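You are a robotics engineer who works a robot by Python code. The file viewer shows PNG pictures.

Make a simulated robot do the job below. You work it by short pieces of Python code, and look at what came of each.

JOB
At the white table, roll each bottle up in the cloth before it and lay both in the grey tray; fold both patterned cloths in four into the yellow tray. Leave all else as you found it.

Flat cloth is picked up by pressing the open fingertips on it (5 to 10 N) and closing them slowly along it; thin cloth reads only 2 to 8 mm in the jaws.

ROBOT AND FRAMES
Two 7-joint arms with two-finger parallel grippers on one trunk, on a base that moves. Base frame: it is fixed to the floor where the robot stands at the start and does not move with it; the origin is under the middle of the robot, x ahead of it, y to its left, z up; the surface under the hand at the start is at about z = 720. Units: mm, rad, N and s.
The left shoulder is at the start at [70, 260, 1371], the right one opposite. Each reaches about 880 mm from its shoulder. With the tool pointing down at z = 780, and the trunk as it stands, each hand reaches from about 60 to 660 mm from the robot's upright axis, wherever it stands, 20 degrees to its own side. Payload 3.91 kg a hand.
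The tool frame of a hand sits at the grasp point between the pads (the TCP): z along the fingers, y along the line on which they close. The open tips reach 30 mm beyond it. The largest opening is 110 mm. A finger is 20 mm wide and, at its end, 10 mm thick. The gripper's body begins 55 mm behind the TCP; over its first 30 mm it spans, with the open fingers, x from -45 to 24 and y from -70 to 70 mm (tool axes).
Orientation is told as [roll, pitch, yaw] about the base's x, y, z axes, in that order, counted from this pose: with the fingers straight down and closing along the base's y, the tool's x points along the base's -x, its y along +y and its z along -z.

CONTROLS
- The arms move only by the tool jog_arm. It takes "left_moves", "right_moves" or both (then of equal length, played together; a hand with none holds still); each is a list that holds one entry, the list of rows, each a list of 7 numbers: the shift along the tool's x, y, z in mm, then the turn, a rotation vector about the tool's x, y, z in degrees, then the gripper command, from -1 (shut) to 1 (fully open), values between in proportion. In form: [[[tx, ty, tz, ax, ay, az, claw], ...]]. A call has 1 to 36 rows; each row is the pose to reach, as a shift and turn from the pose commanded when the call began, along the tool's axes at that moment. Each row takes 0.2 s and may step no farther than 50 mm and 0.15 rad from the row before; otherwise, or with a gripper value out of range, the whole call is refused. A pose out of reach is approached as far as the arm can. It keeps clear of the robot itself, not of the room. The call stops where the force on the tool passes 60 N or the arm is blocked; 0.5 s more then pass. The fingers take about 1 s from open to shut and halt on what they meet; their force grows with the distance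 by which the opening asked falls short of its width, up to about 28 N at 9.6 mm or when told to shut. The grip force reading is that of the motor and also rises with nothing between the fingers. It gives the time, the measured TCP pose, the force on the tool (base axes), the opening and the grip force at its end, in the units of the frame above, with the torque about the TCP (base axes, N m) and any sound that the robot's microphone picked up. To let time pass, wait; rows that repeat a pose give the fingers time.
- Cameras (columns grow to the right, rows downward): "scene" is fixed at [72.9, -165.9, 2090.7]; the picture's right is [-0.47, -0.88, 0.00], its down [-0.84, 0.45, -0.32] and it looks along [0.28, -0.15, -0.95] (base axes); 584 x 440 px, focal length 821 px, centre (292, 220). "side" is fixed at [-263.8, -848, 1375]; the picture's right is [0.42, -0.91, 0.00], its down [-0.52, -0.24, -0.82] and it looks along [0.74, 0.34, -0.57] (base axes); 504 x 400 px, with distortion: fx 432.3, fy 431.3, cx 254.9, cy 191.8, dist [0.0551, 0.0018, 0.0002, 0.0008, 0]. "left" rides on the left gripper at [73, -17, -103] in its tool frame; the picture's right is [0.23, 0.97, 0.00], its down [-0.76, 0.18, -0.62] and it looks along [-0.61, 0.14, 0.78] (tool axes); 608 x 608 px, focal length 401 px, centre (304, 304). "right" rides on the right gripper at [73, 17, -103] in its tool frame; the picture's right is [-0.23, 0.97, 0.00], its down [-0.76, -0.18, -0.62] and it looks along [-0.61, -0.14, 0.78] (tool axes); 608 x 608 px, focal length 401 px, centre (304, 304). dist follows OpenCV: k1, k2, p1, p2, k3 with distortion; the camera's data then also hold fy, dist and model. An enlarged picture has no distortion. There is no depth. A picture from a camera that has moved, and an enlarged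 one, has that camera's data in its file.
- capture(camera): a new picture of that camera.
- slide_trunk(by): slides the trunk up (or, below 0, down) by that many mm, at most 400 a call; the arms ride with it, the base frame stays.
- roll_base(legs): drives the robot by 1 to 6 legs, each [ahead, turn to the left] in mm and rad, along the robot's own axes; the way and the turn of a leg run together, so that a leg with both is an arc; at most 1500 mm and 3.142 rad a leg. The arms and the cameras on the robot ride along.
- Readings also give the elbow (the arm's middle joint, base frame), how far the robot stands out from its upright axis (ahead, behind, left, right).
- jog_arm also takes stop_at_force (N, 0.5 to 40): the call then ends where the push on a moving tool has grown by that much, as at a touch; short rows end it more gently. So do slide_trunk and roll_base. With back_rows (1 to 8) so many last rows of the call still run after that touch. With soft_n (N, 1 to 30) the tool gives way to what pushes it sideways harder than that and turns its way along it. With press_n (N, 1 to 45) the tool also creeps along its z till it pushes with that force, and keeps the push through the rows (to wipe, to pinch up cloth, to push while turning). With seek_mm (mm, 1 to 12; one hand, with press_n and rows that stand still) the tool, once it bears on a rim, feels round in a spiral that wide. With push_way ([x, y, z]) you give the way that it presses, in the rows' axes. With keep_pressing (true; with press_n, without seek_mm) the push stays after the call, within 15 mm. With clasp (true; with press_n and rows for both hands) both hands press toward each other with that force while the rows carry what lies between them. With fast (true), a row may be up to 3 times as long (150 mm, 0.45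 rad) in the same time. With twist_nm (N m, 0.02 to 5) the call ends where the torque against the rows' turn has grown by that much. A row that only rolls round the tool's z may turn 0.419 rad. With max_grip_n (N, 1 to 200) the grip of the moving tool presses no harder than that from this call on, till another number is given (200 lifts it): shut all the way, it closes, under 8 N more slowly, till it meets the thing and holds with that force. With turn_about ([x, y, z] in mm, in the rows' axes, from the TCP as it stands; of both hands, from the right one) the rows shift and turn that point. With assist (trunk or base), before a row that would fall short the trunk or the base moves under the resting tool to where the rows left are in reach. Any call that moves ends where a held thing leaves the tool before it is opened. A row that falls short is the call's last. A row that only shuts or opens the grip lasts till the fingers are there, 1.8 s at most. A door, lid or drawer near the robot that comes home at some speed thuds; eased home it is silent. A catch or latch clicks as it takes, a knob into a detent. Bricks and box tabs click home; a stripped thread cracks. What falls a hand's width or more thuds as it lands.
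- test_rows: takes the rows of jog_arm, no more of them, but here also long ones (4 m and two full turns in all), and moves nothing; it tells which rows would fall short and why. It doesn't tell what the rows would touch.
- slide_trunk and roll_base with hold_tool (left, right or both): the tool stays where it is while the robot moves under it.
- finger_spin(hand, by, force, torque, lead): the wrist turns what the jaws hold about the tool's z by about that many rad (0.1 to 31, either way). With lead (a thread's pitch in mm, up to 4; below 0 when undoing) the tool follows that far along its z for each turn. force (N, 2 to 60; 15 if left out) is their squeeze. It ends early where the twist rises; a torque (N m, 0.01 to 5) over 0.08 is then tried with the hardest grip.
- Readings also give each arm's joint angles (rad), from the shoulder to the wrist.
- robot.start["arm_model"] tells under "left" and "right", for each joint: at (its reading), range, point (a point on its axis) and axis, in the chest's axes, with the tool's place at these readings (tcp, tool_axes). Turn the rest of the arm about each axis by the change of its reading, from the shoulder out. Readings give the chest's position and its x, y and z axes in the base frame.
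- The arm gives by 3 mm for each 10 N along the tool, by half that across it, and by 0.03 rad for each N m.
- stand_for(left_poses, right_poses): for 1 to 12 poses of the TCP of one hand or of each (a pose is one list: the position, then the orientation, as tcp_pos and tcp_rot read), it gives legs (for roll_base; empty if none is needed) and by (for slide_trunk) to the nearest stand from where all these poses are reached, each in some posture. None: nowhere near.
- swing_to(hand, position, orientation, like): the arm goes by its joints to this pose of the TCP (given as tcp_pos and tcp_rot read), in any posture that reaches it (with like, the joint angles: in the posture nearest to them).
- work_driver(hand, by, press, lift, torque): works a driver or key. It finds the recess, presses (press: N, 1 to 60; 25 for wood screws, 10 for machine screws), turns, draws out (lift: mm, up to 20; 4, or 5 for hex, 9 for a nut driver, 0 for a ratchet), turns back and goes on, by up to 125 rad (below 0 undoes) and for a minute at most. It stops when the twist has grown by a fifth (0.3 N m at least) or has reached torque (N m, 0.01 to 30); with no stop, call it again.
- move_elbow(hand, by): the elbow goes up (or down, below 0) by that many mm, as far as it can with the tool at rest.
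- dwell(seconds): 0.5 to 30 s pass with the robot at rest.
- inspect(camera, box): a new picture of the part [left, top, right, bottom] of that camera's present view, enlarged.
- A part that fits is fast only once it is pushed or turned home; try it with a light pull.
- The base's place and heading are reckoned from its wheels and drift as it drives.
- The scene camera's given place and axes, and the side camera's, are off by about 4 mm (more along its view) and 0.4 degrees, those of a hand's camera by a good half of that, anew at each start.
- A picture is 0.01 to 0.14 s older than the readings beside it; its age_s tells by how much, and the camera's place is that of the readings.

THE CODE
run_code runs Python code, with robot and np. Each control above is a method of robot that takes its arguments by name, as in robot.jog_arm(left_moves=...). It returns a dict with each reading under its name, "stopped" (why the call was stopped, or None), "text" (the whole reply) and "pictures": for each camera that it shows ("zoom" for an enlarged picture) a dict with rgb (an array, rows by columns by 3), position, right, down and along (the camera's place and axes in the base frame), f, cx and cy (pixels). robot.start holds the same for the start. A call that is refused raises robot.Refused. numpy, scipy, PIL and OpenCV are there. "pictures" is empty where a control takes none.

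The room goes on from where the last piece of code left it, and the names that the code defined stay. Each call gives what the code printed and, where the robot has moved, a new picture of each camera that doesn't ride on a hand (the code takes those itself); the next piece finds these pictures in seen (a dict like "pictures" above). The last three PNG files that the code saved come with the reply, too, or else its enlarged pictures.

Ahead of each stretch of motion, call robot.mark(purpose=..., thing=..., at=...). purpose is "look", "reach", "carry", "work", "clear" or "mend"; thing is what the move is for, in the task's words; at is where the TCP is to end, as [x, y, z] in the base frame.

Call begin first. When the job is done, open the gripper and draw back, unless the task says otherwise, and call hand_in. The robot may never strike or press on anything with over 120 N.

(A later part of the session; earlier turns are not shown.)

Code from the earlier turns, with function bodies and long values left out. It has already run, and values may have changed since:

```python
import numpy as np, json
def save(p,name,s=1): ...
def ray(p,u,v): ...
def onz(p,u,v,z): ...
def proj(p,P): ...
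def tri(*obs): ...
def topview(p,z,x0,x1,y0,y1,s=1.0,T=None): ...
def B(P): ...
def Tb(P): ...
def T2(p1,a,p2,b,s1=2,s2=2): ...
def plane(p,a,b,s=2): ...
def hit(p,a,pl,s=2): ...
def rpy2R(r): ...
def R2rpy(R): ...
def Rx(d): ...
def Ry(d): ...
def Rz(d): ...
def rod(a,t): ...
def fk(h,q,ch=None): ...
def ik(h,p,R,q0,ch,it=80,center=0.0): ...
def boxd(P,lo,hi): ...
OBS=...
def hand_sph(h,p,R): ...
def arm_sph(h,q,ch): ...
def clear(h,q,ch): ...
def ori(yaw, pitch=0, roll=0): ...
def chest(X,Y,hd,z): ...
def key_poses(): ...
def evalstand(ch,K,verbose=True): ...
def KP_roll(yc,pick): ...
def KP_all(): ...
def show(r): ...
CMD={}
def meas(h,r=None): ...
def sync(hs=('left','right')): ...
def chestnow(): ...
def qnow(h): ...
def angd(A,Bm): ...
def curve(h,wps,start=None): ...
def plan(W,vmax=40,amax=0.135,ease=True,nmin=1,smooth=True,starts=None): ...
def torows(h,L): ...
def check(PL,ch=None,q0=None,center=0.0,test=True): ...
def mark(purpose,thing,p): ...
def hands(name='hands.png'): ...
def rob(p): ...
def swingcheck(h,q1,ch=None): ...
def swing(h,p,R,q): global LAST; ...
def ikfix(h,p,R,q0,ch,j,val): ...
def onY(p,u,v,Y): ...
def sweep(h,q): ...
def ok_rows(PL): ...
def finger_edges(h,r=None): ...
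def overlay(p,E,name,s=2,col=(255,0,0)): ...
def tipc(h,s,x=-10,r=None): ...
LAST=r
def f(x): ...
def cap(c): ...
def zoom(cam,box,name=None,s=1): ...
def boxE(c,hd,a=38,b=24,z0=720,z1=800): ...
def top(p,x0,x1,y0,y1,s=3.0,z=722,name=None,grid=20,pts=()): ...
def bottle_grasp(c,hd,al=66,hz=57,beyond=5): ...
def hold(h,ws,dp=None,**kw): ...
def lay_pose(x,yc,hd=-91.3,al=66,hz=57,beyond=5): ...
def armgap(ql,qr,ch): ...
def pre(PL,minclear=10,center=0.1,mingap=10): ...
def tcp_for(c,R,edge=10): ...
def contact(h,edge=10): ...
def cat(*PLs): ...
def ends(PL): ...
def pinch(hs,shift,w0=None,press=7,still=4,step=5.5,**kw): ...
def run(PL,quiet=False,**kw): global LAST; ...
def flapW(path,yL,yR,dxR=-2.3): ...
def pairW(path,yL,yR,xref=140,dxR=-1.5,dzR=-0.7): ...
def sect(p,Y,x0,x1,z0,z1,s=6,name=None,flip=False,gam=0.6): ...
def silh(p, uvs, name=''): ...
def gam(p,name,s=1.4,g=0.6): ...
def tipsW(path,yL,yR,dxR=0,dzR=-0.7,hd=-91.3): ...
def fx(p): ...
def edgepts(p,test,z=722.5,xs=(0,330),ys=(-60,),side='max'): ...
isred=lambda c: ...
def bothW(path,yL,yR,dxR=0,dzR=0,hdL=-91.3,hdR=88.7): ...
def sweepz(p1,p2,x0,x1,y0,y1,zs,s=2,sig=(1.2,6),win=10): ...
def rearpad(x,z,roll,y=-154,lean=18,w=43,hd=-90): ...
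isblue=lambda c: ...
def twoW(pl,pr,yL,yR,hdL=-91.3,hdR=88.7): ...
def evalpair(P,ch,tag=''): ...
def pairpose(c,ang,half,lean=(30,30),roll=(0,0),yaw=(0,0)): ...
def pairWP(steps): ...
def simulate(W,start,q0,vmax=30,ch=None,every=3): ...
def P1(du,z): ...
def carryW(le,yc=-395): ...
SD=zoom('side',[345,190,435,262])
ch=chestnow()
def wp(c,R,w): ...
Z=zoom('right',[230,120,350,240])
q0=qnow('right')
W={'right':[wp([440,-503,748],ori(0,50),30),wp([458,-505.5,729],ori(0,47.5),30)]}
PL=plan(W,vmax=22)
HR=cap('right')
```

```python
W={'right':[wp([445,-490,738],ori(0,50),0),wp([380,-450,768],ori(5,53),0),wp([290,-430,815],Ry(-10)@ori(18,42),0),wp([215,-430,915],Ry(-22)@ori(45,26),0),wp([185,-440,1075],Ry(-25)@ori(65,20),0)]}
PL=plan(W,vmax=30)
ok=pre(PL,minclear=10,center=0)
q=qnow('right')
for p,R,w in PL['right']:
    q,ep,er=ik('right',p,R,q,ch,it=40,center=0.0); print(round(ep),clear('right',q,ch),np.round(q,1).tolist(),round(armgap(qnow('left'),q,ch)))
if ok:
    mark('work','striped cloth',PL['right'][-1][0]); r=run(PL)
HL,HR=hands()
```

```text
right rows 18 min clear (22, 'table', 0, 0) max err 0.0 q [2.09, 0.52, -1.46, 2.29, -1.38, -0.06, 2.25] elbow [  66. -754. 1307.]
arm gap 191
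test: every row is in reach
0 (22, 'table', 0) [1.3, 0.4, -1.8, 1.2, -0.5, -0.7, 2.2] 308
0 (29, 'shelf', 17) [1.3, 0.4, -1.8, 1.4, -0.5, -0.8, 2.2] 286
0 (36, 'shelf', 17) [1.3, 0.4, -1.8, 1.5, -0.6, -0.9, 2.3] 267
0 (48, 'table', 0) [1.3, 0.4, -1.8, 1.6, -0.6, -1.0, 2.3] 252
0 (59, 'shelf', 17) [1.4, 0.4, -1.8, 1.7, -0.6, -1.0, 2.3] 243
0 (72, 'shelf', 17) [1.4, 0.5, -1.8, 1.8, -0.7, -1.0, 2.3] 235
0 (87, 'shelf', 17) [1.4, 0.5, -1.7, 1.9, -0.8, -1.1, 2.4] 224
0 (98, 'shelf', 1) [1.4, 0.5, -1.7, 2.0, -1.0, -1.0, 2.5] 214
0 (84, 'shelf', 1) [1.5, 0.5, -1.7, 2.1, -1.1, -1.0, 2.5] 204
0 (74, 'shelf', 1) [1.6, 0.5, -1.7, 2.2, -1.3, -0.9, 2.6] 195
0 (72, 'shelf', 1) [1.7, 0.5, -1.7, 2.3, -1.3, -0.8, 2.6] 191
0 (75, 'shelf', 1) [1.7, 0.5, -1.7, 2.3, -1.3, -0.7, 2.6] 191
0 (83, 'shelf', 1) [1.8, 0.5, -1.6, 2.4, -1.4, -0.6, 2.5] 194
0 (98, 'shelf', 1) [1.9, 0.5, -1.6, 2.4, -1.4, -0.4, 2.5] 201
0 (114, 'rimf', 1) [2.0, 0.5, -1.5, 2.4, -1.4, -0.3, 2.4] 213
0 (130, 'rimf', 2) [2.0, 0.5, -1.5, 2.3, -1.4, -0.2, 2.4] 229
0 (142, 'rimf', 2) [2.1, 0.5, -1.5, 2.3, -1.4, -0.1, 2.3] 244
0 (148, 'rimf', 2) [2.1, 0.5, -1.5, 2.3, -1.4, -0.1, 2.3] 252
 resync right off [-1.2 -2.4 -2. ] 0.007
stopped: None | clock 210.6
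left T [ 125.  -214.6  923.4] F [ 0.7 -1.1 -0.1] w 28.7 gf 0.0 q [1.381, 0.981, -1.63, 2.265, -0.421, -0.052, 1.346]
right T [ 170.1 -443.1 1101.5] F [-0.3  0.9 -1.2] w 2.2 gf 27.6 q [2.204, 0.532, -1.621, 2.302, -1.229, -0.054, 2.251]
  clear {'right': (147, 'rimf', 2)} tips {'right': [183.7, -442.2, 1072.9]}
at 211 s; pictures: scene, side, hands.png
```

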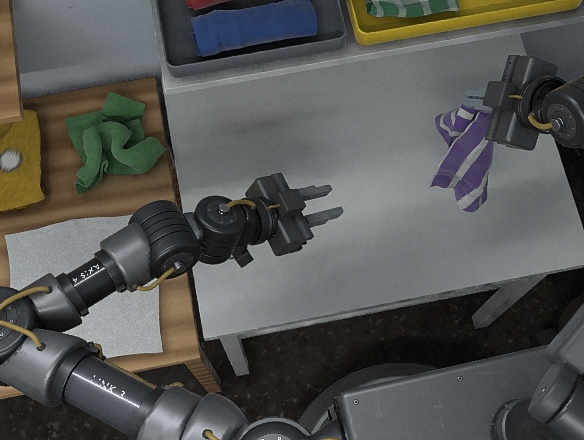

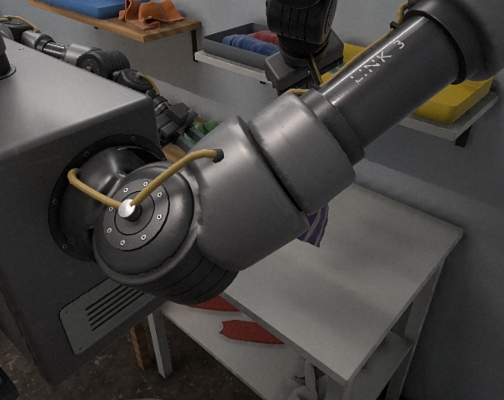

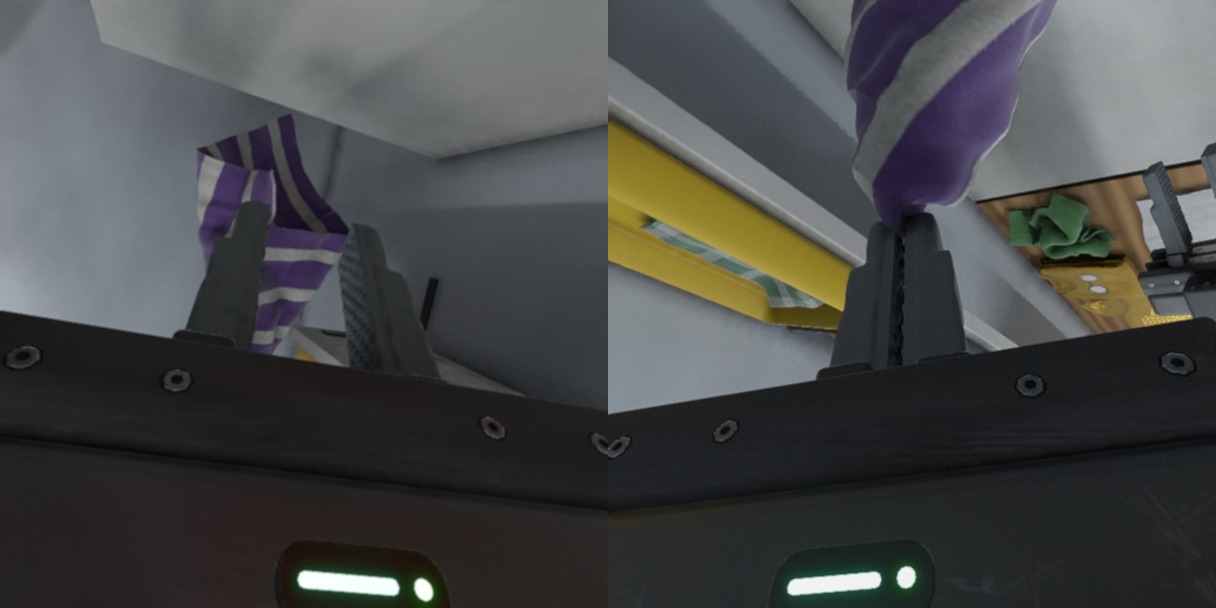

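```python
SC=zoom('scene',[390,80,550,220]); gam(SC,'a.png',2,0.7)
ZL=zoom('left',[150,100,410,360]); gam(ZL,'b.png',2,0.55)
SD=zoom('side',[270,180,370,260]); gam(SD,'c.png',2,0.6)
```

```text
at 215 s; pictures: a.png, b.png, c.png
```

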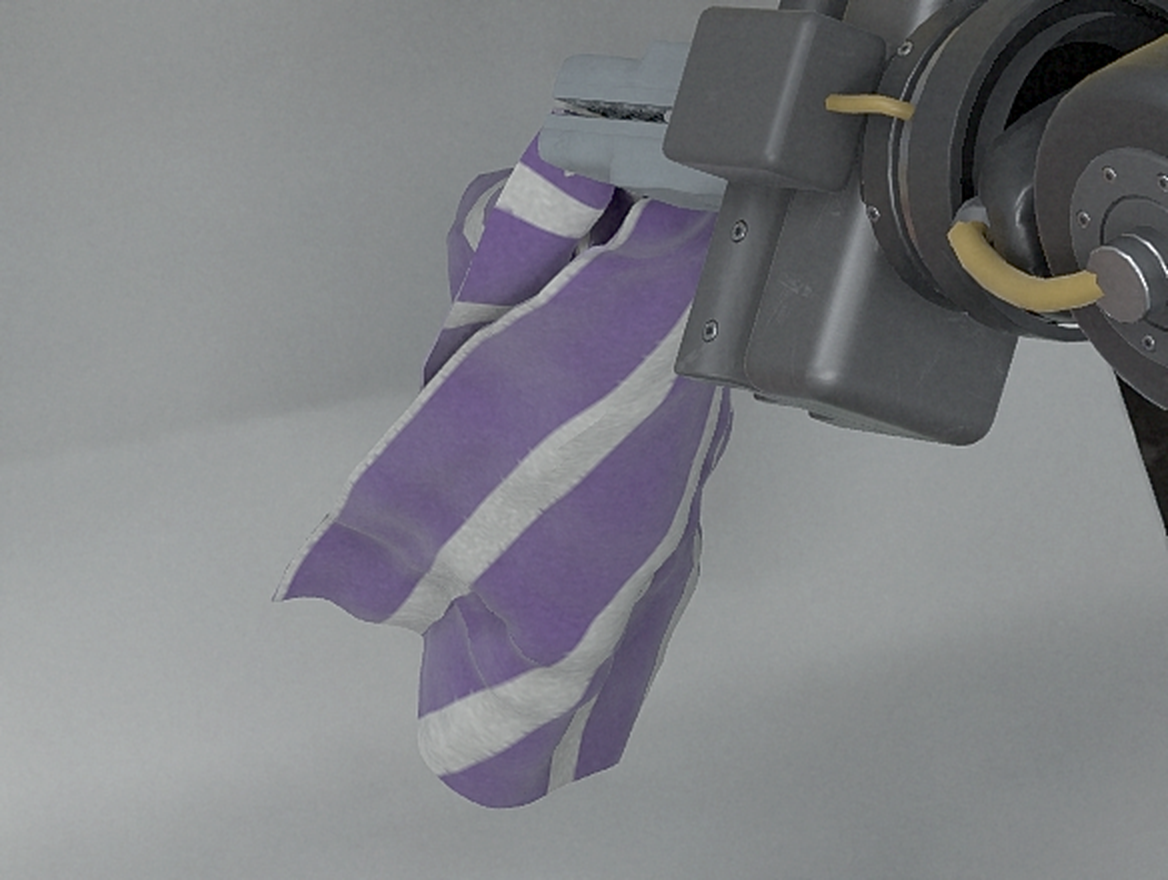

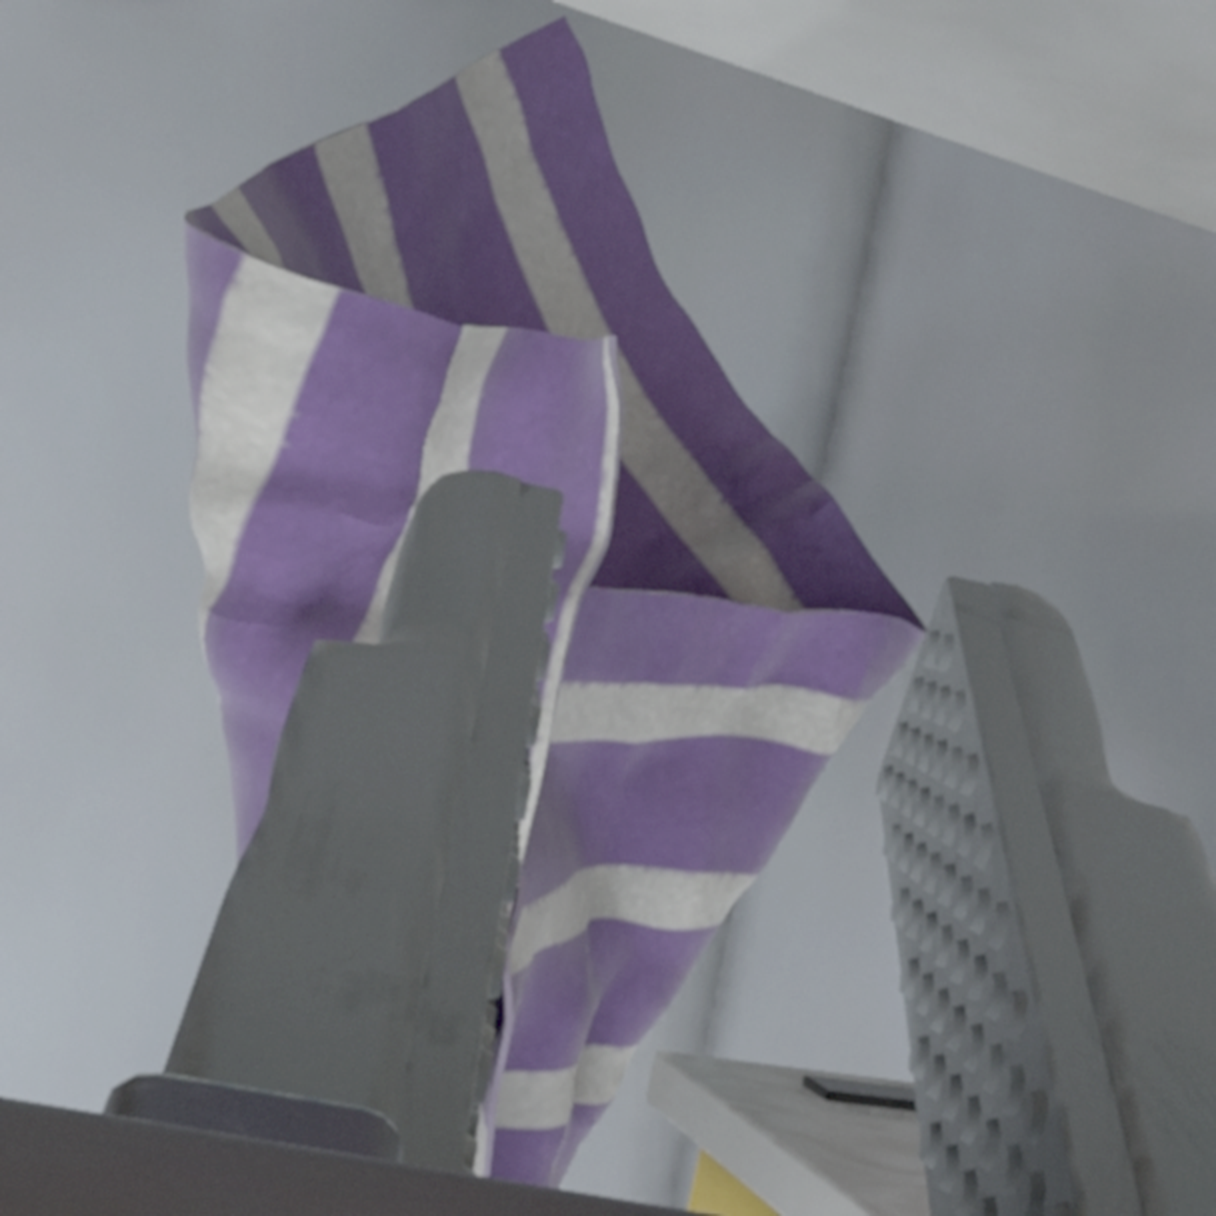

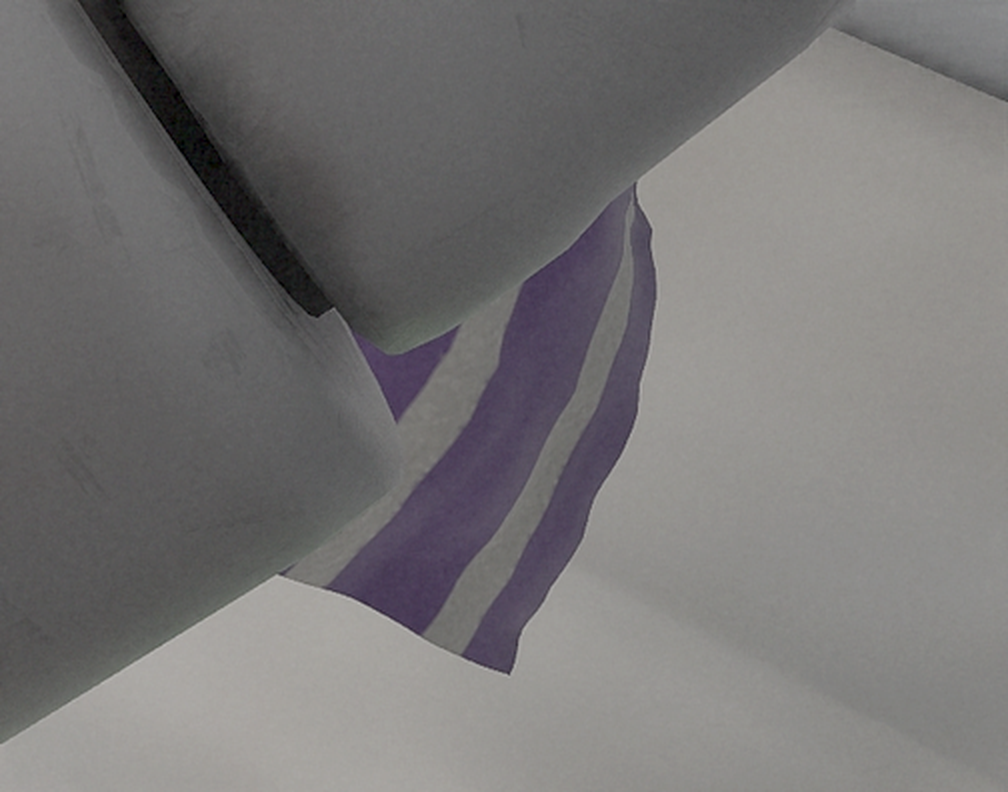

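```python
prs={'B':((275,600),(614,337)),'s1a':((388,622),(508,328)),'s1b':((425,632),(462,325)),'s2a':((420,720),(340,290)),'s2b':((440,775),(245,255)),'kink':((328,520),(608,548)),'C':((620,763),(566,18))}
for k,(a,b) in prs.items(): print(k,T2(SC,a,ZL,b))
print(T2(SD,(511,674),ZL,(566,18)))
# white hem: scene points against left-camera polyline
hem=[(614,337),(618,400),(615,470),(608,548),(585,595),(565,660),(550,740),(535,820),(515,920),(505,1000),(490,1170)]
hp=np.concatenate([np.linspace(hem[i],hem[i+1],30) for i in range(len(hem)-1)])
for a in ((290,565),(310,540),(350,487),(400,420),(465,345),(540,292),(610,243)):
    best=min(((T2(SC,a,ZL,b),tuple(b)) for b in hp),key=lambda t:t[0][1][0]); print(a,best)
print(contact('right'),contact('left'))
```

```text
B (array([ 162.9, -390.2,  861.2]), [0.1, 0.1])
s1a (array([ 152.3, -417.5,  859.7]), [0.2, 0.2])
s1b (array([ 147.1, -426.1,  860. ]), [0.4, 0.4])
s2a (array([ 124.4, -418.7,  860.7]), [0.1, 0.1])
s2b (array([ 109.2, -420.4,  859.1]), [0.1, 0.1])
kink (array([ 171. , -400.8,  892.3]), [0.7, 0.7])
C (array([ 149.1, -487.5,  783.1]), [20.9, 20.9])
(array([ 175.5, -511.5,  779.6]), [0.1, 0.1])
(290, 565) ((array([ 166.9, -393.2,  874. ]), [0.0, 0.0]), (np.float64(616.8620689655172), np.float64(426.55172413793105)))
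(310, 540) ((array([ 169.6, -397.7,  882.3]), [0.0, 0.0]), (np.float64(613.7931034482758), np.float64(483.44827586206895)))
(350, 487) ((array([ 168.3, -401.9,  917.5]), [0.0, 0.0]), (np.float64(558.7931034482758), np.float64(693.1034482758621)))
(400, 420) ((array([ 170.4, -409.4,  950.4]), [0.0, 0.0]), (np.float64(523.2758620689655), np.float64(878.6206896551724)))
(465, 345) ((array([ 175.3, -421.6,  977.8]), [0.1, 0.1]), (np.float64(503.44827586206895), np.float64(1017.5862068965517)))
(540, 292) ((array([ 181.3, -439.5,  987.3]), [0.1, 0.1]), (np.float64(500.86206896551727), np.float64(1046.896551724138)))
(610, 243) ((array([ 186.9, -456. ,  995.8]), [0.0, 0.0]), (np.float64(498.7931034482759), np.float64(1070.344827586207)))
[ 183.7 -442.2 1072.9] [ 130.5 -235.   899.8]
at 215 s; pictures: none, as the robot has not moved
```

```python
def tipwp(c,R,w): return (np.array(c,float)-R@np.array([0,0,30.]),R,w)   # centre of the tip
G=np.array([159.5,-409,872.])
for hd,le_ in ((-100,90),(-100,80),(-95,90),(-105,85),(-90,95)):
    R=ori(hd,le_); q=qnow('left'); p=tipwp(G,R,0)[0]
    q,ep,er=ik('left',p,R,q,ch,center=0.02); print(hd,le_,round(ep),clear('left',q,ch),np.round(q,2).tolist(),fk('left',q,ch)[2][3].round(),round(armgap(q,qnow('right'),ch)))
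print(robot.start['arm_model']['left']['range'])
```

```text
-100 90 0 (51, 'table', 0) [1.06, 0.46, -1.57, 1.58, -0.13, 0.63, 0.99] [ 52.  68. 960.] 242
-100 80 0 (75, 'table', 0) [1.16, 0.47, -1.59, 1.65, -0.26, 0.49, 1.02] [ 65.  72. 991.] 224
-95 90 0 (51, 'table', 0) [1.03, 0.49, -1.56, 1.65, -0.08, 0.51, 1.0] [ 42.  78. 952.] 240
-105 85 0 (63, 'table', 0) [1.14, 0.43, -1.59, 1.54, -0.24, 0.68, 0.99] [ 68.  59. 983.] 235
-90 95 0 (40, 'table', 0) [0.95, 0.5, -1.55, 1.68, 0.03, 0.47, 0.97] [ 25.  80. 930.] 245
[[-1.15192, 2.96706], [-0.40143, 2.56563], [-2.56563, 2.56563], [0.03491, 2.51327], [-1.46608, 1.46608], [-2.00713, 2.00713], [-3.00197, 3.00197]]
at 215 s; pictures: none, as the robot has not moved
```

```python
Rg=ori(-102,88); dg=Rg[:,2]
W={'left':[tipwp(G-110*dg+[0,0,8],ori(-94,78),40),tipwp(G-50*dg,Rg,44)]}
PL=plan(W,vmax=30)
if pre(PL,minclear=20,center=0.02):
    mark('reach','striped cloth',PL['left'][-1][0]); r=run(PL)
SC=zoom('scene',[390,80,550,220]); gam(SC,'a.png',2,0.7)
HL=cap('left'); gam(HL,'b.png',2,0.6)
```

```text
left rows 7 min clear (57, 'table', 0, 6) max err 0.0 q [1.0, 0.53, -1.35, 1.55, -0.44, 0.72, 0.86] elbow [ 35.  91. 952.]
arm gap 256
test: every row is in reach
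stopped: None | clock 217.2
left T [ 176.3 -331.2  874.5] F [ 1.3 -1.   0.2] w 43.7 gf 0.0 q [1.124, 0.543, -1.611, 1.564, -0.147, 0.745, 1.007]
right T [ 170.3 -442.8 1100.9] F [-0.4  0.8 -1.2] w 2.2 gf 28.9 q [2.203, 0.531, -1.623, 2.302, -1.229, -0.058, 2.253]
  clear {'left': (57, 'table', 0)} tips {'left': [170.1, -360.1, 863.4]}
at 218 s; pictures: scene, side, a.png, b.png
```

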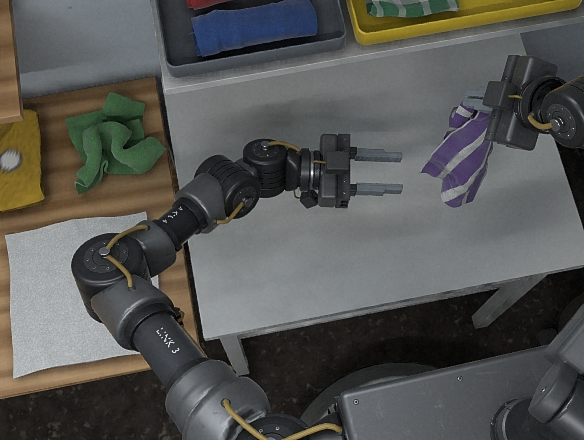

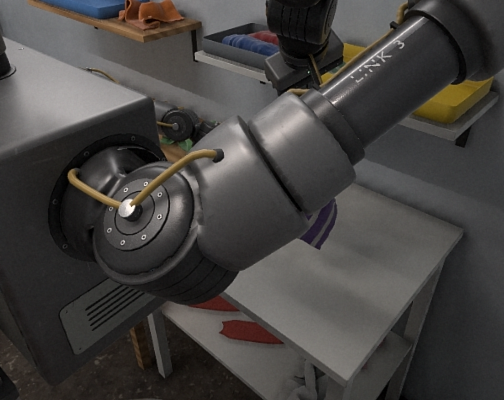

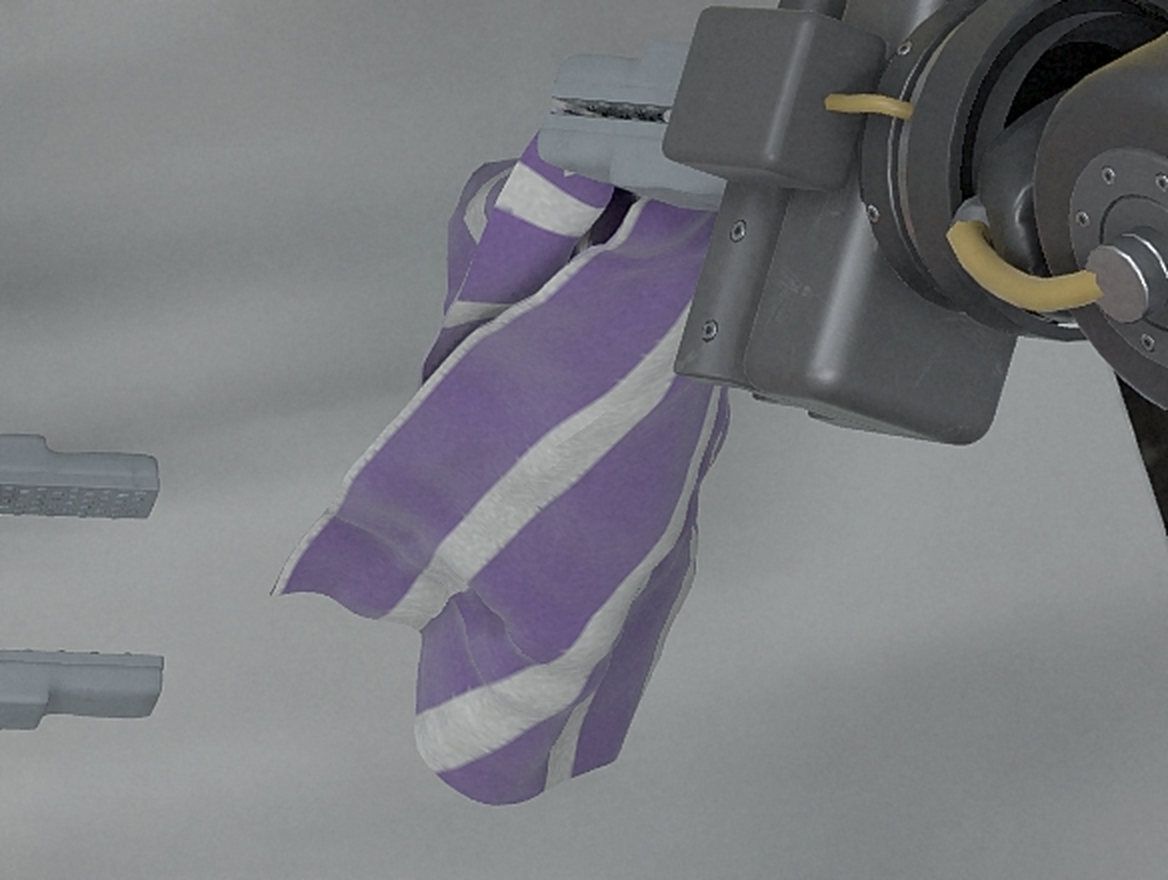

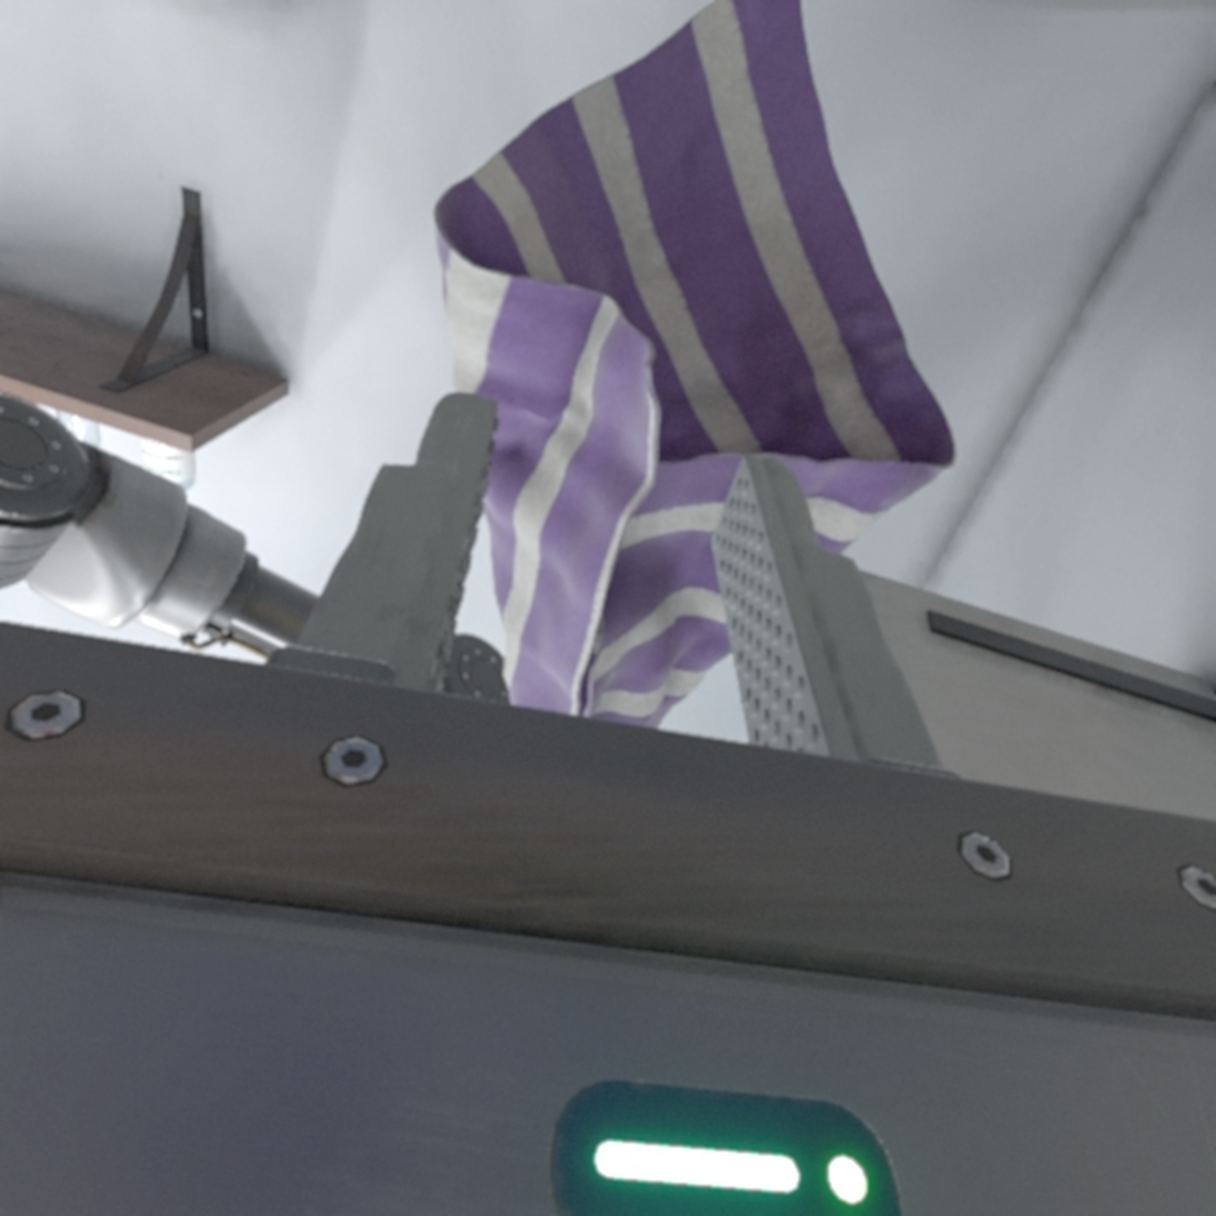

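```python
Bc,e=T2(SC,(271,594),HL,(655,355)); print(Bc,e,T2(SC,(385,617),HL,(618,308)),T2(SC,(325,513),HL,(655,480)))
G=np.array([Bc[0]-2.5,Bc[1]-20,Bc[2]+11]); print(G)
assert np.linalg.norm(G-[159.5,-409,872])<8
W={'left':[tipwp(G-12*dg,Rg,36),tipwp(G,Rg,26),tipwp(G+0.5*dg,Rg,10),tipwp(G+0.8*dg,Rg,0)]}
PL=plan(W,vmax=20); PL['left']+= [PL['left'][-1]]
if pre(PL,minclear=20,center=0.02):
    mark('reach','striped cloth',PL['left'][-1][0]); r=run(PL,max_grip_n=200)
SC=zoom('scene',[390,80,550,220]); gam(SC,'a.png',2,0.7)
HL=cap('left'); gam(HL,'b.png',2,0.6)
```

```text
[ 168.2 -390.5  857.9] [2.1, 2.1] (array([ 155.6, -417.6,  858.6]), [1.5, 1.5]) (array([ 175.4, -401.1,  890.2]), [2.2, 2.2])
[ 165.7 -410.5  868.9]
left rows 6 min clear (53, 'table', 0, 2) max err 0.0 q [1.0, 0.43, -1.39, 1.52, -0.39, 0.65, 0.88] elbow [ 49.  55. 945.]
arm gap 241
test: every row is in reach
stopped: None | clock 219.5
left T [ 172.7 -382.   869.6] F [ 0.8 -0.9  0.4] w 1.9 gf 27.5 q [1.105, 0.436, -1.599, 1.529, -0.152, 0.67, 1.004]
right T [ 170.3 -442.8 1100.9] F [-0.1  0.7 -1.2] w 2.2 gf 28.1 q [2.203, 0.531, -1.623, 2.302, -1.229, -0.058, 2.253]
  clear {'left': (53, 'table', 0)} tips {'left': [166.5, -410.9, 858.5]}
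at 220 s; pictures: scene, side, a.png, b.png
```

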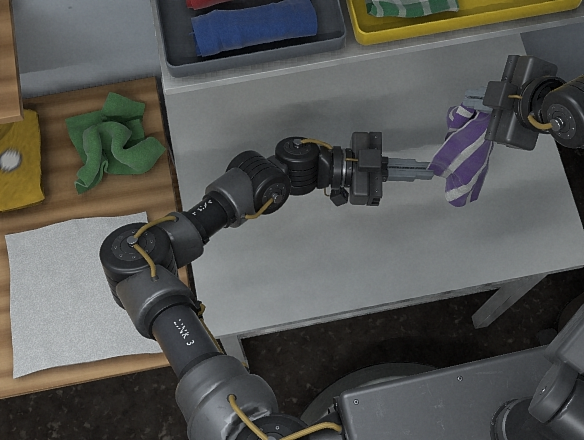

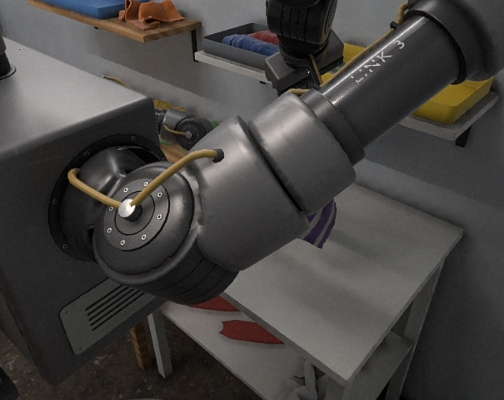

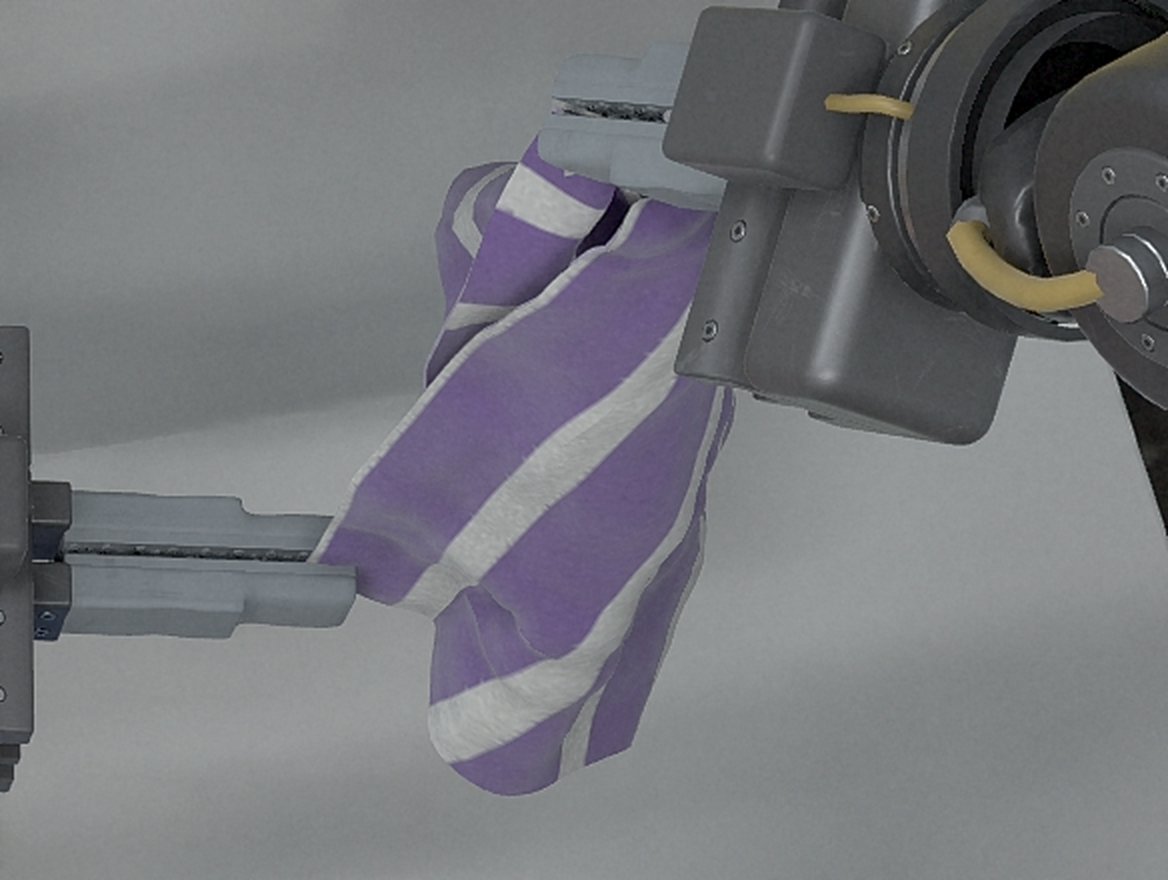

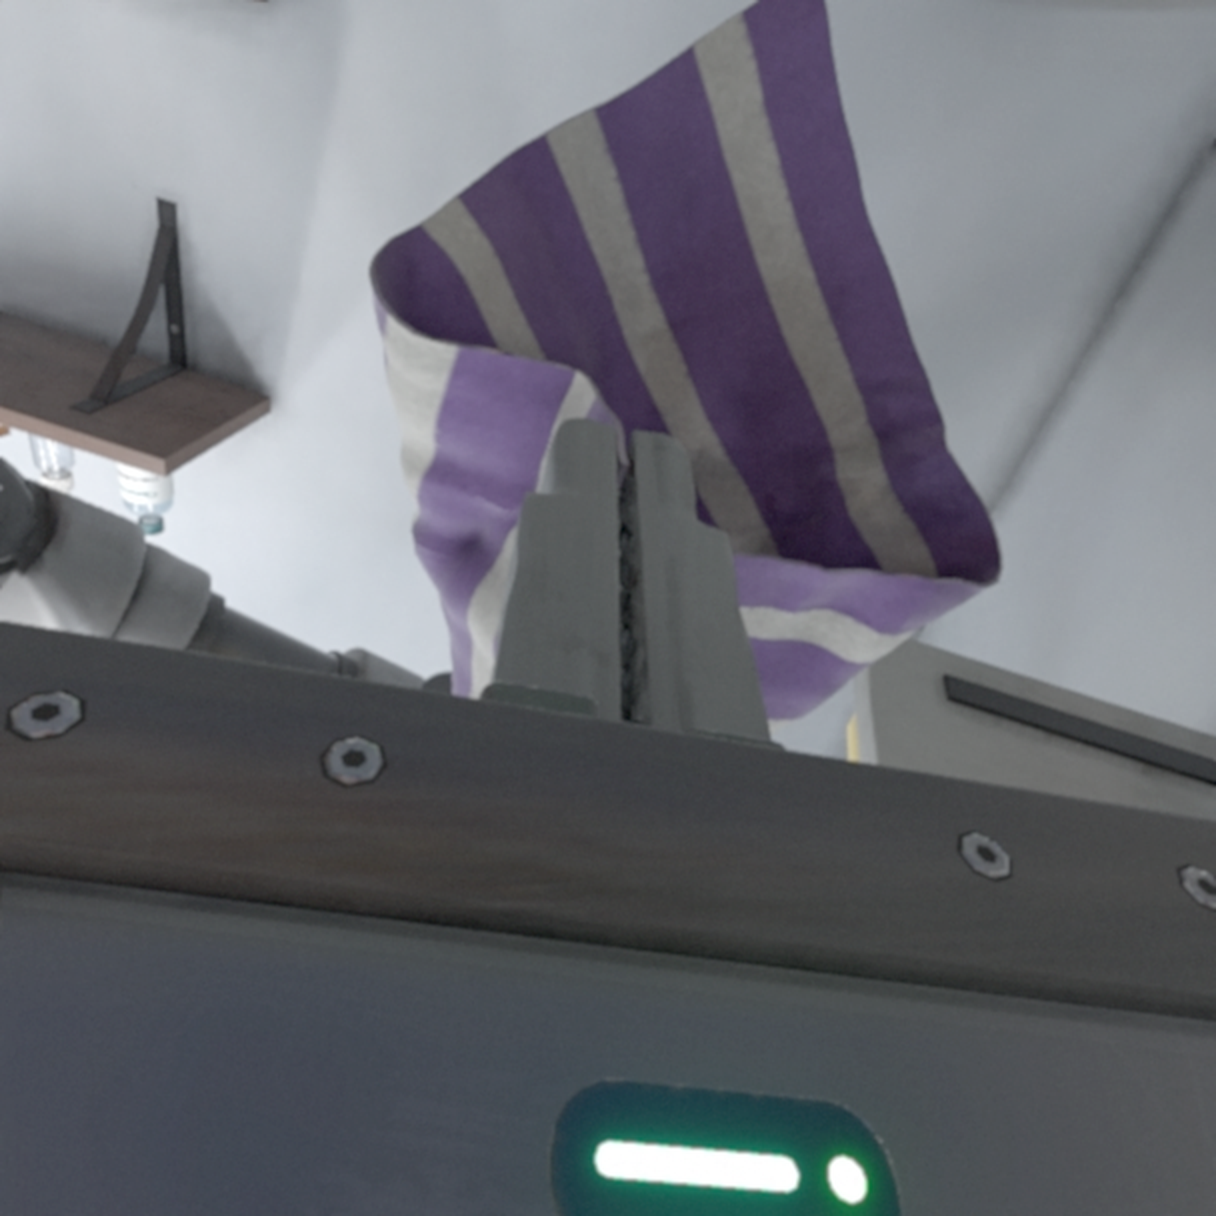

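```python
def refL(): 
    p,R=meas('left'); return p+R@np.array([-10,0,30.])
def dW(c,vec,RL,RR,w=0):
    c=np.array(c,float); vec=np.array(vec,float)
    return {'left':(tcp_for(c+vec/2,RL,-10),RL),'right':(tcp_for(c-vec/2,RR,10),RR)},w
def vec(a,el,n): return n*np.array([-np.sin(np.radians(a))*np.cos(np.radians(el)),np.cos(np.radians(a))*np.cos(np.radians(el)),np.sin(np.radians(el))])
def RLf(a,le,ro=0): return Rz(a)@Ry(ro)@ori(-90,le)
def sim2(W,start=None,q0=None,vmax=30,every=2,center=0.0):
    PL=plan(W,starts=start,vmax=vmax); q=dict(q0 or {h:qnow(h) for h in ('left','right')}); n=len(PL['left'])
    for i in range(n):
        s='%2d'%i
        for h in ('left','right'):
            p,R,w=PL[h][i]; q[h],ep,er=ik(h,p,R,q[h],ch,it=40,center=center); s+=' | %s e%.0f/%.0f %s %s'%(h[0],ep,er,clear(h,q[h],ch),np.round(q[h],1).tolist())
        if i%every==0 or i==n-1: print(s,'gap',round(armgap(q['left'],q['right'],ch)))
    return PL,q
print(refL()-contact('right'))
v=np.array([0.7071,0.7071,0]); M=np.array([140,-290,0.])
steps=[dW([178,-395,985],vec(20,-58,192),RLf(0,68),Ry(-20)@ori(52,22)),
       dW([178,-350,992],vec(28,-30,192),RLf(18,42),Ry(-12)@ori(32,28)),
       dW([175,-300,990],vec(38,0,196),RLf(36,14),ori(10,40))]
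PL1,q1=sim2(pairWP(steps))
steps2=[dW(M+100*v+[0,0,945],vec(45,0,200),RLf(45,12),ori(5,42)),
        dW(M+57*v+[0,0,915],vec(45,0,200),RLf(45,12),ori(5,42)),
        dW(M-50*v+[0,0,825],vec(45,0,200),RLf(45,12),ori(5,42)),
        dW(M+0*v+[0,0,790],vec(45,0,200),RLf(45,12,25),ori(0,42)),
        dW(M+35*v+[0,0,735],vec(45,0,200),RLf(45,12,45),ori(-10,42))]
PL2,q2=sim2(pairWP(steps2),ends(PL1),q1)
```

```text
[ -17.5   30.1 -193.9]
 0 | l e0/0 (64, 'table', 0) [1.1, 0.5, -1.6, 1.6, -0.2, 0.6, 1.0] | r e0/0 (146, 'rimf', 2) [2.2, 0.5, -1.6, 2.3, -1.2, -0.1, 2.3] gap 236
 2 | l e0/0 (91, 'shelf', 16) [1.3, 0.6, -1.6, 1.9, -0.3, 0.3, 1.1] | r e0/0 (138, 'rimf', 2) [2.2, 0.5, -1.6, 2.3, -1.2, -0.1, 2.4] gap 215
 4 | l e0/0 (85, 'shelf', 9) [1.4, 0.7, -1.6, 2.1, -0.5, 0.0, 1.4] | r e0/0 (126, 'rimf', 1) [2.2, 0.5, -1.7, 2.3, -1.2, -0.1, 2.6] gap 191
 6 | l e0/0 (97, 'shelf', 9) [1.6, 0.7, -1.6, 2.2, -0.7, -0.1, 1.7] | r e0/0 (109, 'rimf', 1) [2.1, 0.4, -1.7, 2.2, -1.3, -0.2, 2.8] gap 164
 8 | l e0/0 (110, 'shelf', 9) [1.8, 0.7, -1.7, 2.3, -0.9, -0.1, 2.1] | r e0/0 (95, 'rimf', 1) [2.1, 0.4, -1.7, 2.2, -1.3, -0.3, 3.0] gap 133
10 | l e0/0 (123, 'shelf', 9) [2.0, 0.6, -1.7, 2.3, -1.1, 0.1, 2.3] | r e22/5 (60, 'rimf', 1) [1.9, 0.3, -1.6, 2.0, -1.4, -0.3, 3.0] gap 122
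12 | l e0/0 (131, 'shelf', 9) [2.1, 0.5, -1.7, 2.3, -1.2, 0.2, 2.5] | r e35/7 (39, 'rimf', 1) [1.9, 0.3, -1.6, 1.9, -1.4, -0.4, 3.0] gap 119
 0 | l e0/0 (123, 'shelf', 9) [2.1, 0.5, -1.7, 2.3, -1.2, 0.2, 2.4] | r e33/6 (31, 'rimf', 1) [1.8, 0.2, -1.6, 1.9, -1.4, -0.4, 3.0] gap 115
 2 | l e0/0 (105, 'shelf', 9) [2.1, 0.6, -1.8, 2.3, -1.2, 0.2, 2.3] | r e27/5 (13, 'shelf', 1) [1.8, 0.0, -1.6, 1.6, -1.4, -0.4, 3.0] gap 100
 4 | l e0/0 (101, 'shelf', 9) [2.0, 0.6, -1.8, 2.3, -1.2, 0.2, 2.4] | r e28/5 (-5, 'shelf', 1) [1.7, -0.0, -1.6, 1.5, -1.4, -0.5, 3.0] gap 91
 6 | l e0/0 (124, 'shelf', 9) [2.0, 0.6, -1.8, 2.3, -1.2, 0.1, 2.5] | r e39/7 (6, 'shelf', 1) [1.7, 0.1, -1.6, 1.7, -1.4, -0.6, 3.0] gap 102
 8 | l e0/0 (157, 'shelf', 9) [1.9, 0.5, -1.8, 2.4, -1.2, -0.1, 2.7] | r e50/9 (46, 'shelf', 1) [1.5, 0.2, -1.5, 1.8, -1.4, -0.7, 3.0] gap 115
10 | l e0/0 (196, 'shelf', 9) [1.9, 0.3, -2.0, 2.5, -1.1, -0.2, 2.9] | r e56/11 (96, 'shelf', 22) [1.4, 0.3, -1.5, 2.0, -1.4, -0.8, 3.0] gap 124
12 | l e0/0 (189, 'table', 6) [2.0, 0.1, -2.2, 2.5, -0.8, -0.4, 3.0] | r e55/11 (112, 'shelf', 22) [1.3, 0.4, -1.5, 2.1, -1.4, -1.0, 3.0] gap 124
14 | l e0/0 (160, 'table', 10) [1.9, 0.3, -2.2, 2.4, -0.7, -0.3, 2.7] | r e53/11 (93, 'table', 0) [1.2, 0.3, -1.5, 2.0, -1.4, -1.0, 3.0] gap 118
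16 | l e0/0 (129, 'table', 10) [1.8, 0.5, -2.3, 2.3, -0.6, -0.1, 2.4] | r e49/9 (79, 'table', 0) [1.2, 0.2, -1.5, 1.9, -1.4, -1.1, 3.0] gap 110
18 | l e0/0 (87, 'table', 10) [1.7, 0.6, -2.3, 2.1, -0.5, 0.2, 2.2] | r e47/8 (53, 'table', 0) [1.1, 0.1, -1.5, 1.7, -1.4, -1.2, 3.0] gap 101
20 | l e0/0 (36, 'table', 10) [1.6, 0.6, -2.3, 1.8, -0.4, 0.5, 2.0] | r e40/6 (21, 'table', 0) [1.0, 0.0, -1.4, 1.5, -1.4, -1.3, 3.0] gap 88
21 | l e0/0 (25, 'table', 10) [1.6, 0.6, -2.3, 1.8, -0.4, 0.5, 2.0] | r e38/5 (16, 'table', 0) [1.0, 0.0, -1.4, 1.4, -1.4, -1.3, 3.0] gap 86
at 220 s; pictures: none, as the robot has not moved
```

```python
def summ(steps,start=None,q0=None,center=0.0,vmax=30):
    PL=plan(pairWP(steps),starts=start,vmax=vmax); q=dict(q0 or {h:qnow(h) for h in ('left','right')}); n=len(PL['left'])
    me={h:0 for h in q}; mc={h:(1e9,) for h in q}; Q={h:[] for h in q}; g=1e9
    for i in range(n):
        for h in q:
            p,R,w=PL[h][i]; q[h],ep,er=ik(h,p,R,q[h],ch,it=40,center=center); me[h]=max(me[h],ep); c=clear(h,q[h],ch)
            if c[0]<mc[h][0]: mc[h]=c+(i,)
            Q[h].append(q[h])
        g=min(g,armgap(q['left'],q['right'],ch))
    for h in q: print('   ',h,'err %.0f'%me[h],mc[h],'min',np.min(Q[h],0).round(1).tolist(),'max',np.max(Q[h],0).round(1).tolist())
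    print('    gap',round(g),'rows',n); return PL,q
def drape(M,hd,lr=40):
    M=np.array(M,float)
    s1=[dW([178,-410,985],vec(20,-58,192),RLf(0,68),Ry(-20)@ori(60,22)),
       dW([175,(M[1]-410)/2,992],vec(28,-30,192),RLf(18,42),Ry(-12)@ori((hd+65)/2,28)),
       dW([170,M[1],990],vec(38,0,196),RLf(36,14),ori(hd+5,lr-5))]
    s2=[dW(M+85*v+[0,0,945],vec(45,0,200),RLf(45,12),ori(hd,lr)),
        dW(M+57*v+[0,0,915],vec(45,0,200),RLf(45,12),ori(hd,lr)),
        dW(M-50*v+[0,0,825],vec(45,0,200),RLf(45,12),ori(hd,lr)),
        dW(M+0*v+[0,0,790],vec(45,0,200),RLf(45,12,20),ori(hd,lr)),
        dW(M+35*v+[0,0,738],vec(45,0,200),RLf(45,12,35),ori(hd-5,lr))]
    return s1,s2
for My in (-330,-390):
    for hd in (25,40,55):
        print(My,hd); s1,s2=drape([135,My,0],hd); summ(s1+s2)
for My in (-290,-330,-390):
    for le_ in ((8,27),(15,20)):
        evalpair(pairpose([135,My,722],-45,48,le_),ch,str((My,le_)))
```

```text
-330 25
    left err 1 (46, 'table', 10, 27) min [1.1, -0.3, -2.5, 1.6, -1.2, -0.4, 1.0] max [2.3, 0.7, -1.6, 2.4, -0.2, 0.6, 3.0]
    right err 6 (23, 'shelf', 1, 15) min [1.2, 0.2, -1.8, 1.9, -1.4, -1.0, 2.2] max [2.2, 0.6, -1.6, 2.3, -1.1, -0.0, 3.0]
    gap 93 rows 28
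-330 40
    left err 1 (46, 'table', 10, 27) min [1.1, -0.3, -2.5, 1.6, -1.2, -0.4, 1.0] max [2.3, 0.7, -1.6, 2.4, -0.2, 0.6, 3.0]
    right err 0 (6, 'shelf', 1, 15) min [1.3, 0.4, -1.8, 1.9, -1.2, -0.8, 2.1] max [2.2, 0.6, -1.6, 2.3, -0.7, -0.0, 2.5]
    gap 108 rows 28
-330 55
    left err 1 (46, 'table', 10, 27) min [1.1, -0.3, -2.5, 1.6, -1.2, -0.4, 1.0] max [2.3, 0.7, -1.6, 2.4, -0.2, 0.6, 3.0]
    right err 0 (-10, 'shelf', 1, 15) min [1.3, 0.4, -1.8, 1.9, -1.2, -0.6, 1.8] max [2.2, 0.7, -1.6, 2.3, -0.6, 0.0, 2.2]
    gap 119 rows 28
-390 25
    left err 11 (46, 'table', 10, 27) min [1.1, -0.0, -1.8, 1.6, -1.4, -0.3, 1.0] max [2.1, 0.7, -1.6, 2.3, -0.2, 0.6, 3.0]
    right err 0 (23, 'shelf', 1, 15) min [1.4, 0.4, -1.9, 2.0, -1.2, -0.9, 2.2] max [2.2, 0.7, -1.6, 2.4, -0.9, -0.0, 2.9]
    gap 86 rows 28
-390 40
    left err 11 (46, 'table', 10, 27) min [1.1, -0.0, -1.8, 1.6, -1.4, -0.3, 1.0] max [2.1, 0.7, -1.6, 2.3, -0.2, 0.6, 3.0]
    right err 0 (6, 'shelf', 1, 15) min [1.3, 0.5, -1.8, 2.0, -1.2, -0.8, 2.0] max [2.2, 0.8, -1.6, 2.3, -0.6, -0.0, 2.4]
    gap 102 rows 28
-390 55
    left err 11 (46, 'table', 10, 27) min [1.1, -0.0, -1.8, 1.6, -1.4, -0.3, 1.0] max [2.1, 0.7, -1.6, 2.3, -0.2, 0.6, 3.0]
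    right err 0 (-10, 'shelf', 1, 15) min [1.3, 0.5, -1.8, 1.9, -1.2, -0.5, 1.6] max [2.2, 0.9, -1.6, 2.3, -0.5, 0.1, 2.3]
    gap 112 rows 28
(-290, (8, 27)) | l err 0/0 (52, 'shelf') q [1.5, 0.2, -1.9, 1.6, -1.2, 0.0, 0.6] | r err 0/0 (64, 'table') q [1.3, 0.2, -1.8, 2.0, -1.2, -0.8, 2.6] gap 46
(-290, (15, 20)) | l err 0/0 (35, 'shelf') q [1.5, 0.2, -1.9, 1.6, -1.1, 0.1, 0.5] | r err 0/0 (77, 'table') q [1.4, 0.1, -1.8, 2.0, -1.3, -0.6, 2.6] gap 46
(-330, (8, 27)) | l err 0/0 (53, 'shelf') q [1.5, 0.1, -1.9, 1.5, -1.2, 0.0, 0.6] | r err 0/0 (64, 'table') q [1.3, 0.3, -1.8, 2.1, -1.2, -0.8, 2.5] gap 46
(-330, (15, 20)) | l err 0/0 (36, 'shelf') q [1.5, 0.1, -1.9, 1.5, -1.1, 0.2, 0.5] | r err 0/0 (77, 'table') q [1.4, 0.2, -1.8, 2.1, -1.2, -0.6, 2.6] gap 46
(-390, (8, 27)) | l err 0/0 (55, 'shelf') q [1.5, -0.1, -1.9, 1.4, -1.2, 0.1, 0.6] | r err 0/0 (64, 'table') q [1.2, 0.5, -1.7, 2.2, -1.1, -0.8, 2.4] gap 46
(-390, (15, 20)) | l err 0/0 (38, 'shelf') q [1.5, -0.0, -1.9, 1.4, -1.1, 0.2, 0.6] | r err 0/0 (77, 'table') q [1.3, 0.4, -1.8, 2.2, -1.2, -0.6, 2.5] gap 46
at 220 s; pictures: none, as the robot has not moved
```

```python
s1=[dW([178,-410,985],vec(20,-58,192),RLf(-2,70),Ry(-20)@ori(60,22)),
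    dW([174,-375,990],vec(28,-30,192),RLf(14,46),Ry(-12)@ori(48,28)),
    dW([170,-335,985],vec(40,0,198),RLf(30,20),ori(36,36))]
PL,q=summ(s1)
if pre(PL,minclear=15,center=0.0):
    mark('work','striped cloth',PL['left'][-1][0]); r=run(PL)
HL,HR=hands(); SC=zoom('scene',[330,60,570,260]); gam(SC,'a.png',2,0.7)
```

```text
left err 0 (65, 'table', 0, 0) min [1.1, 0.5, -1.7, 1.6, -1.1, -0.1, 1.0] max [2.0, 0.7, -1.6, 2.3, -0.2, 0.6, 2.4]
    right err 0 (50, 'rimf', 1, 11) min [1.9, 0.5, -1.7, 2.1, -1.2, -0.2, 2.2] max [2.2, 0.6, -1.6, 2.3, -1.1, -0.0, 2.6]
    gap 125 rows 12
left rows 12 min clear (65, 'table', 0, 0) max err 0.0 q [2.05, 0.47, -1.67, 2.33, -1.12, 0.13, 2.43] elbow [  57.   71. 1290.]
right rows 12 min clear (50, 'rimf', 1, 11) max err 0.0 q [1.95, 0.48, -1.7, 2.11, -1.12, -0.23, 2.61] elbow [  96. -741. 1258.]
arm gap 125
test: every row is in reach
stopped: None | clock 222.9
left T [  96.9 -241.9 1009.7] F [ 1.5 -1.1 -0.1] w 1.9 gf 27.6 q [2.056, 0.471, -1.677, 2.325, -1.11, 0.134, 2.431]
right T [ 226.  -415.7 1014.1] F [-0.3  1.  -1. ] w 2.2 gf 27.8 q [1.95, 0.482, -1.7, 2.107, -1.119, -0.232, 2.608]
  clear {'left': (138, 'shelf', 9), 'right': (50, 'rimf', 1)} tips {'left': [97.3, -242.6, 978.1], 'right': [233.7, -409.9, 984.0]}
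at 223 s; pictures: scene, side, hands.png, a.png
```

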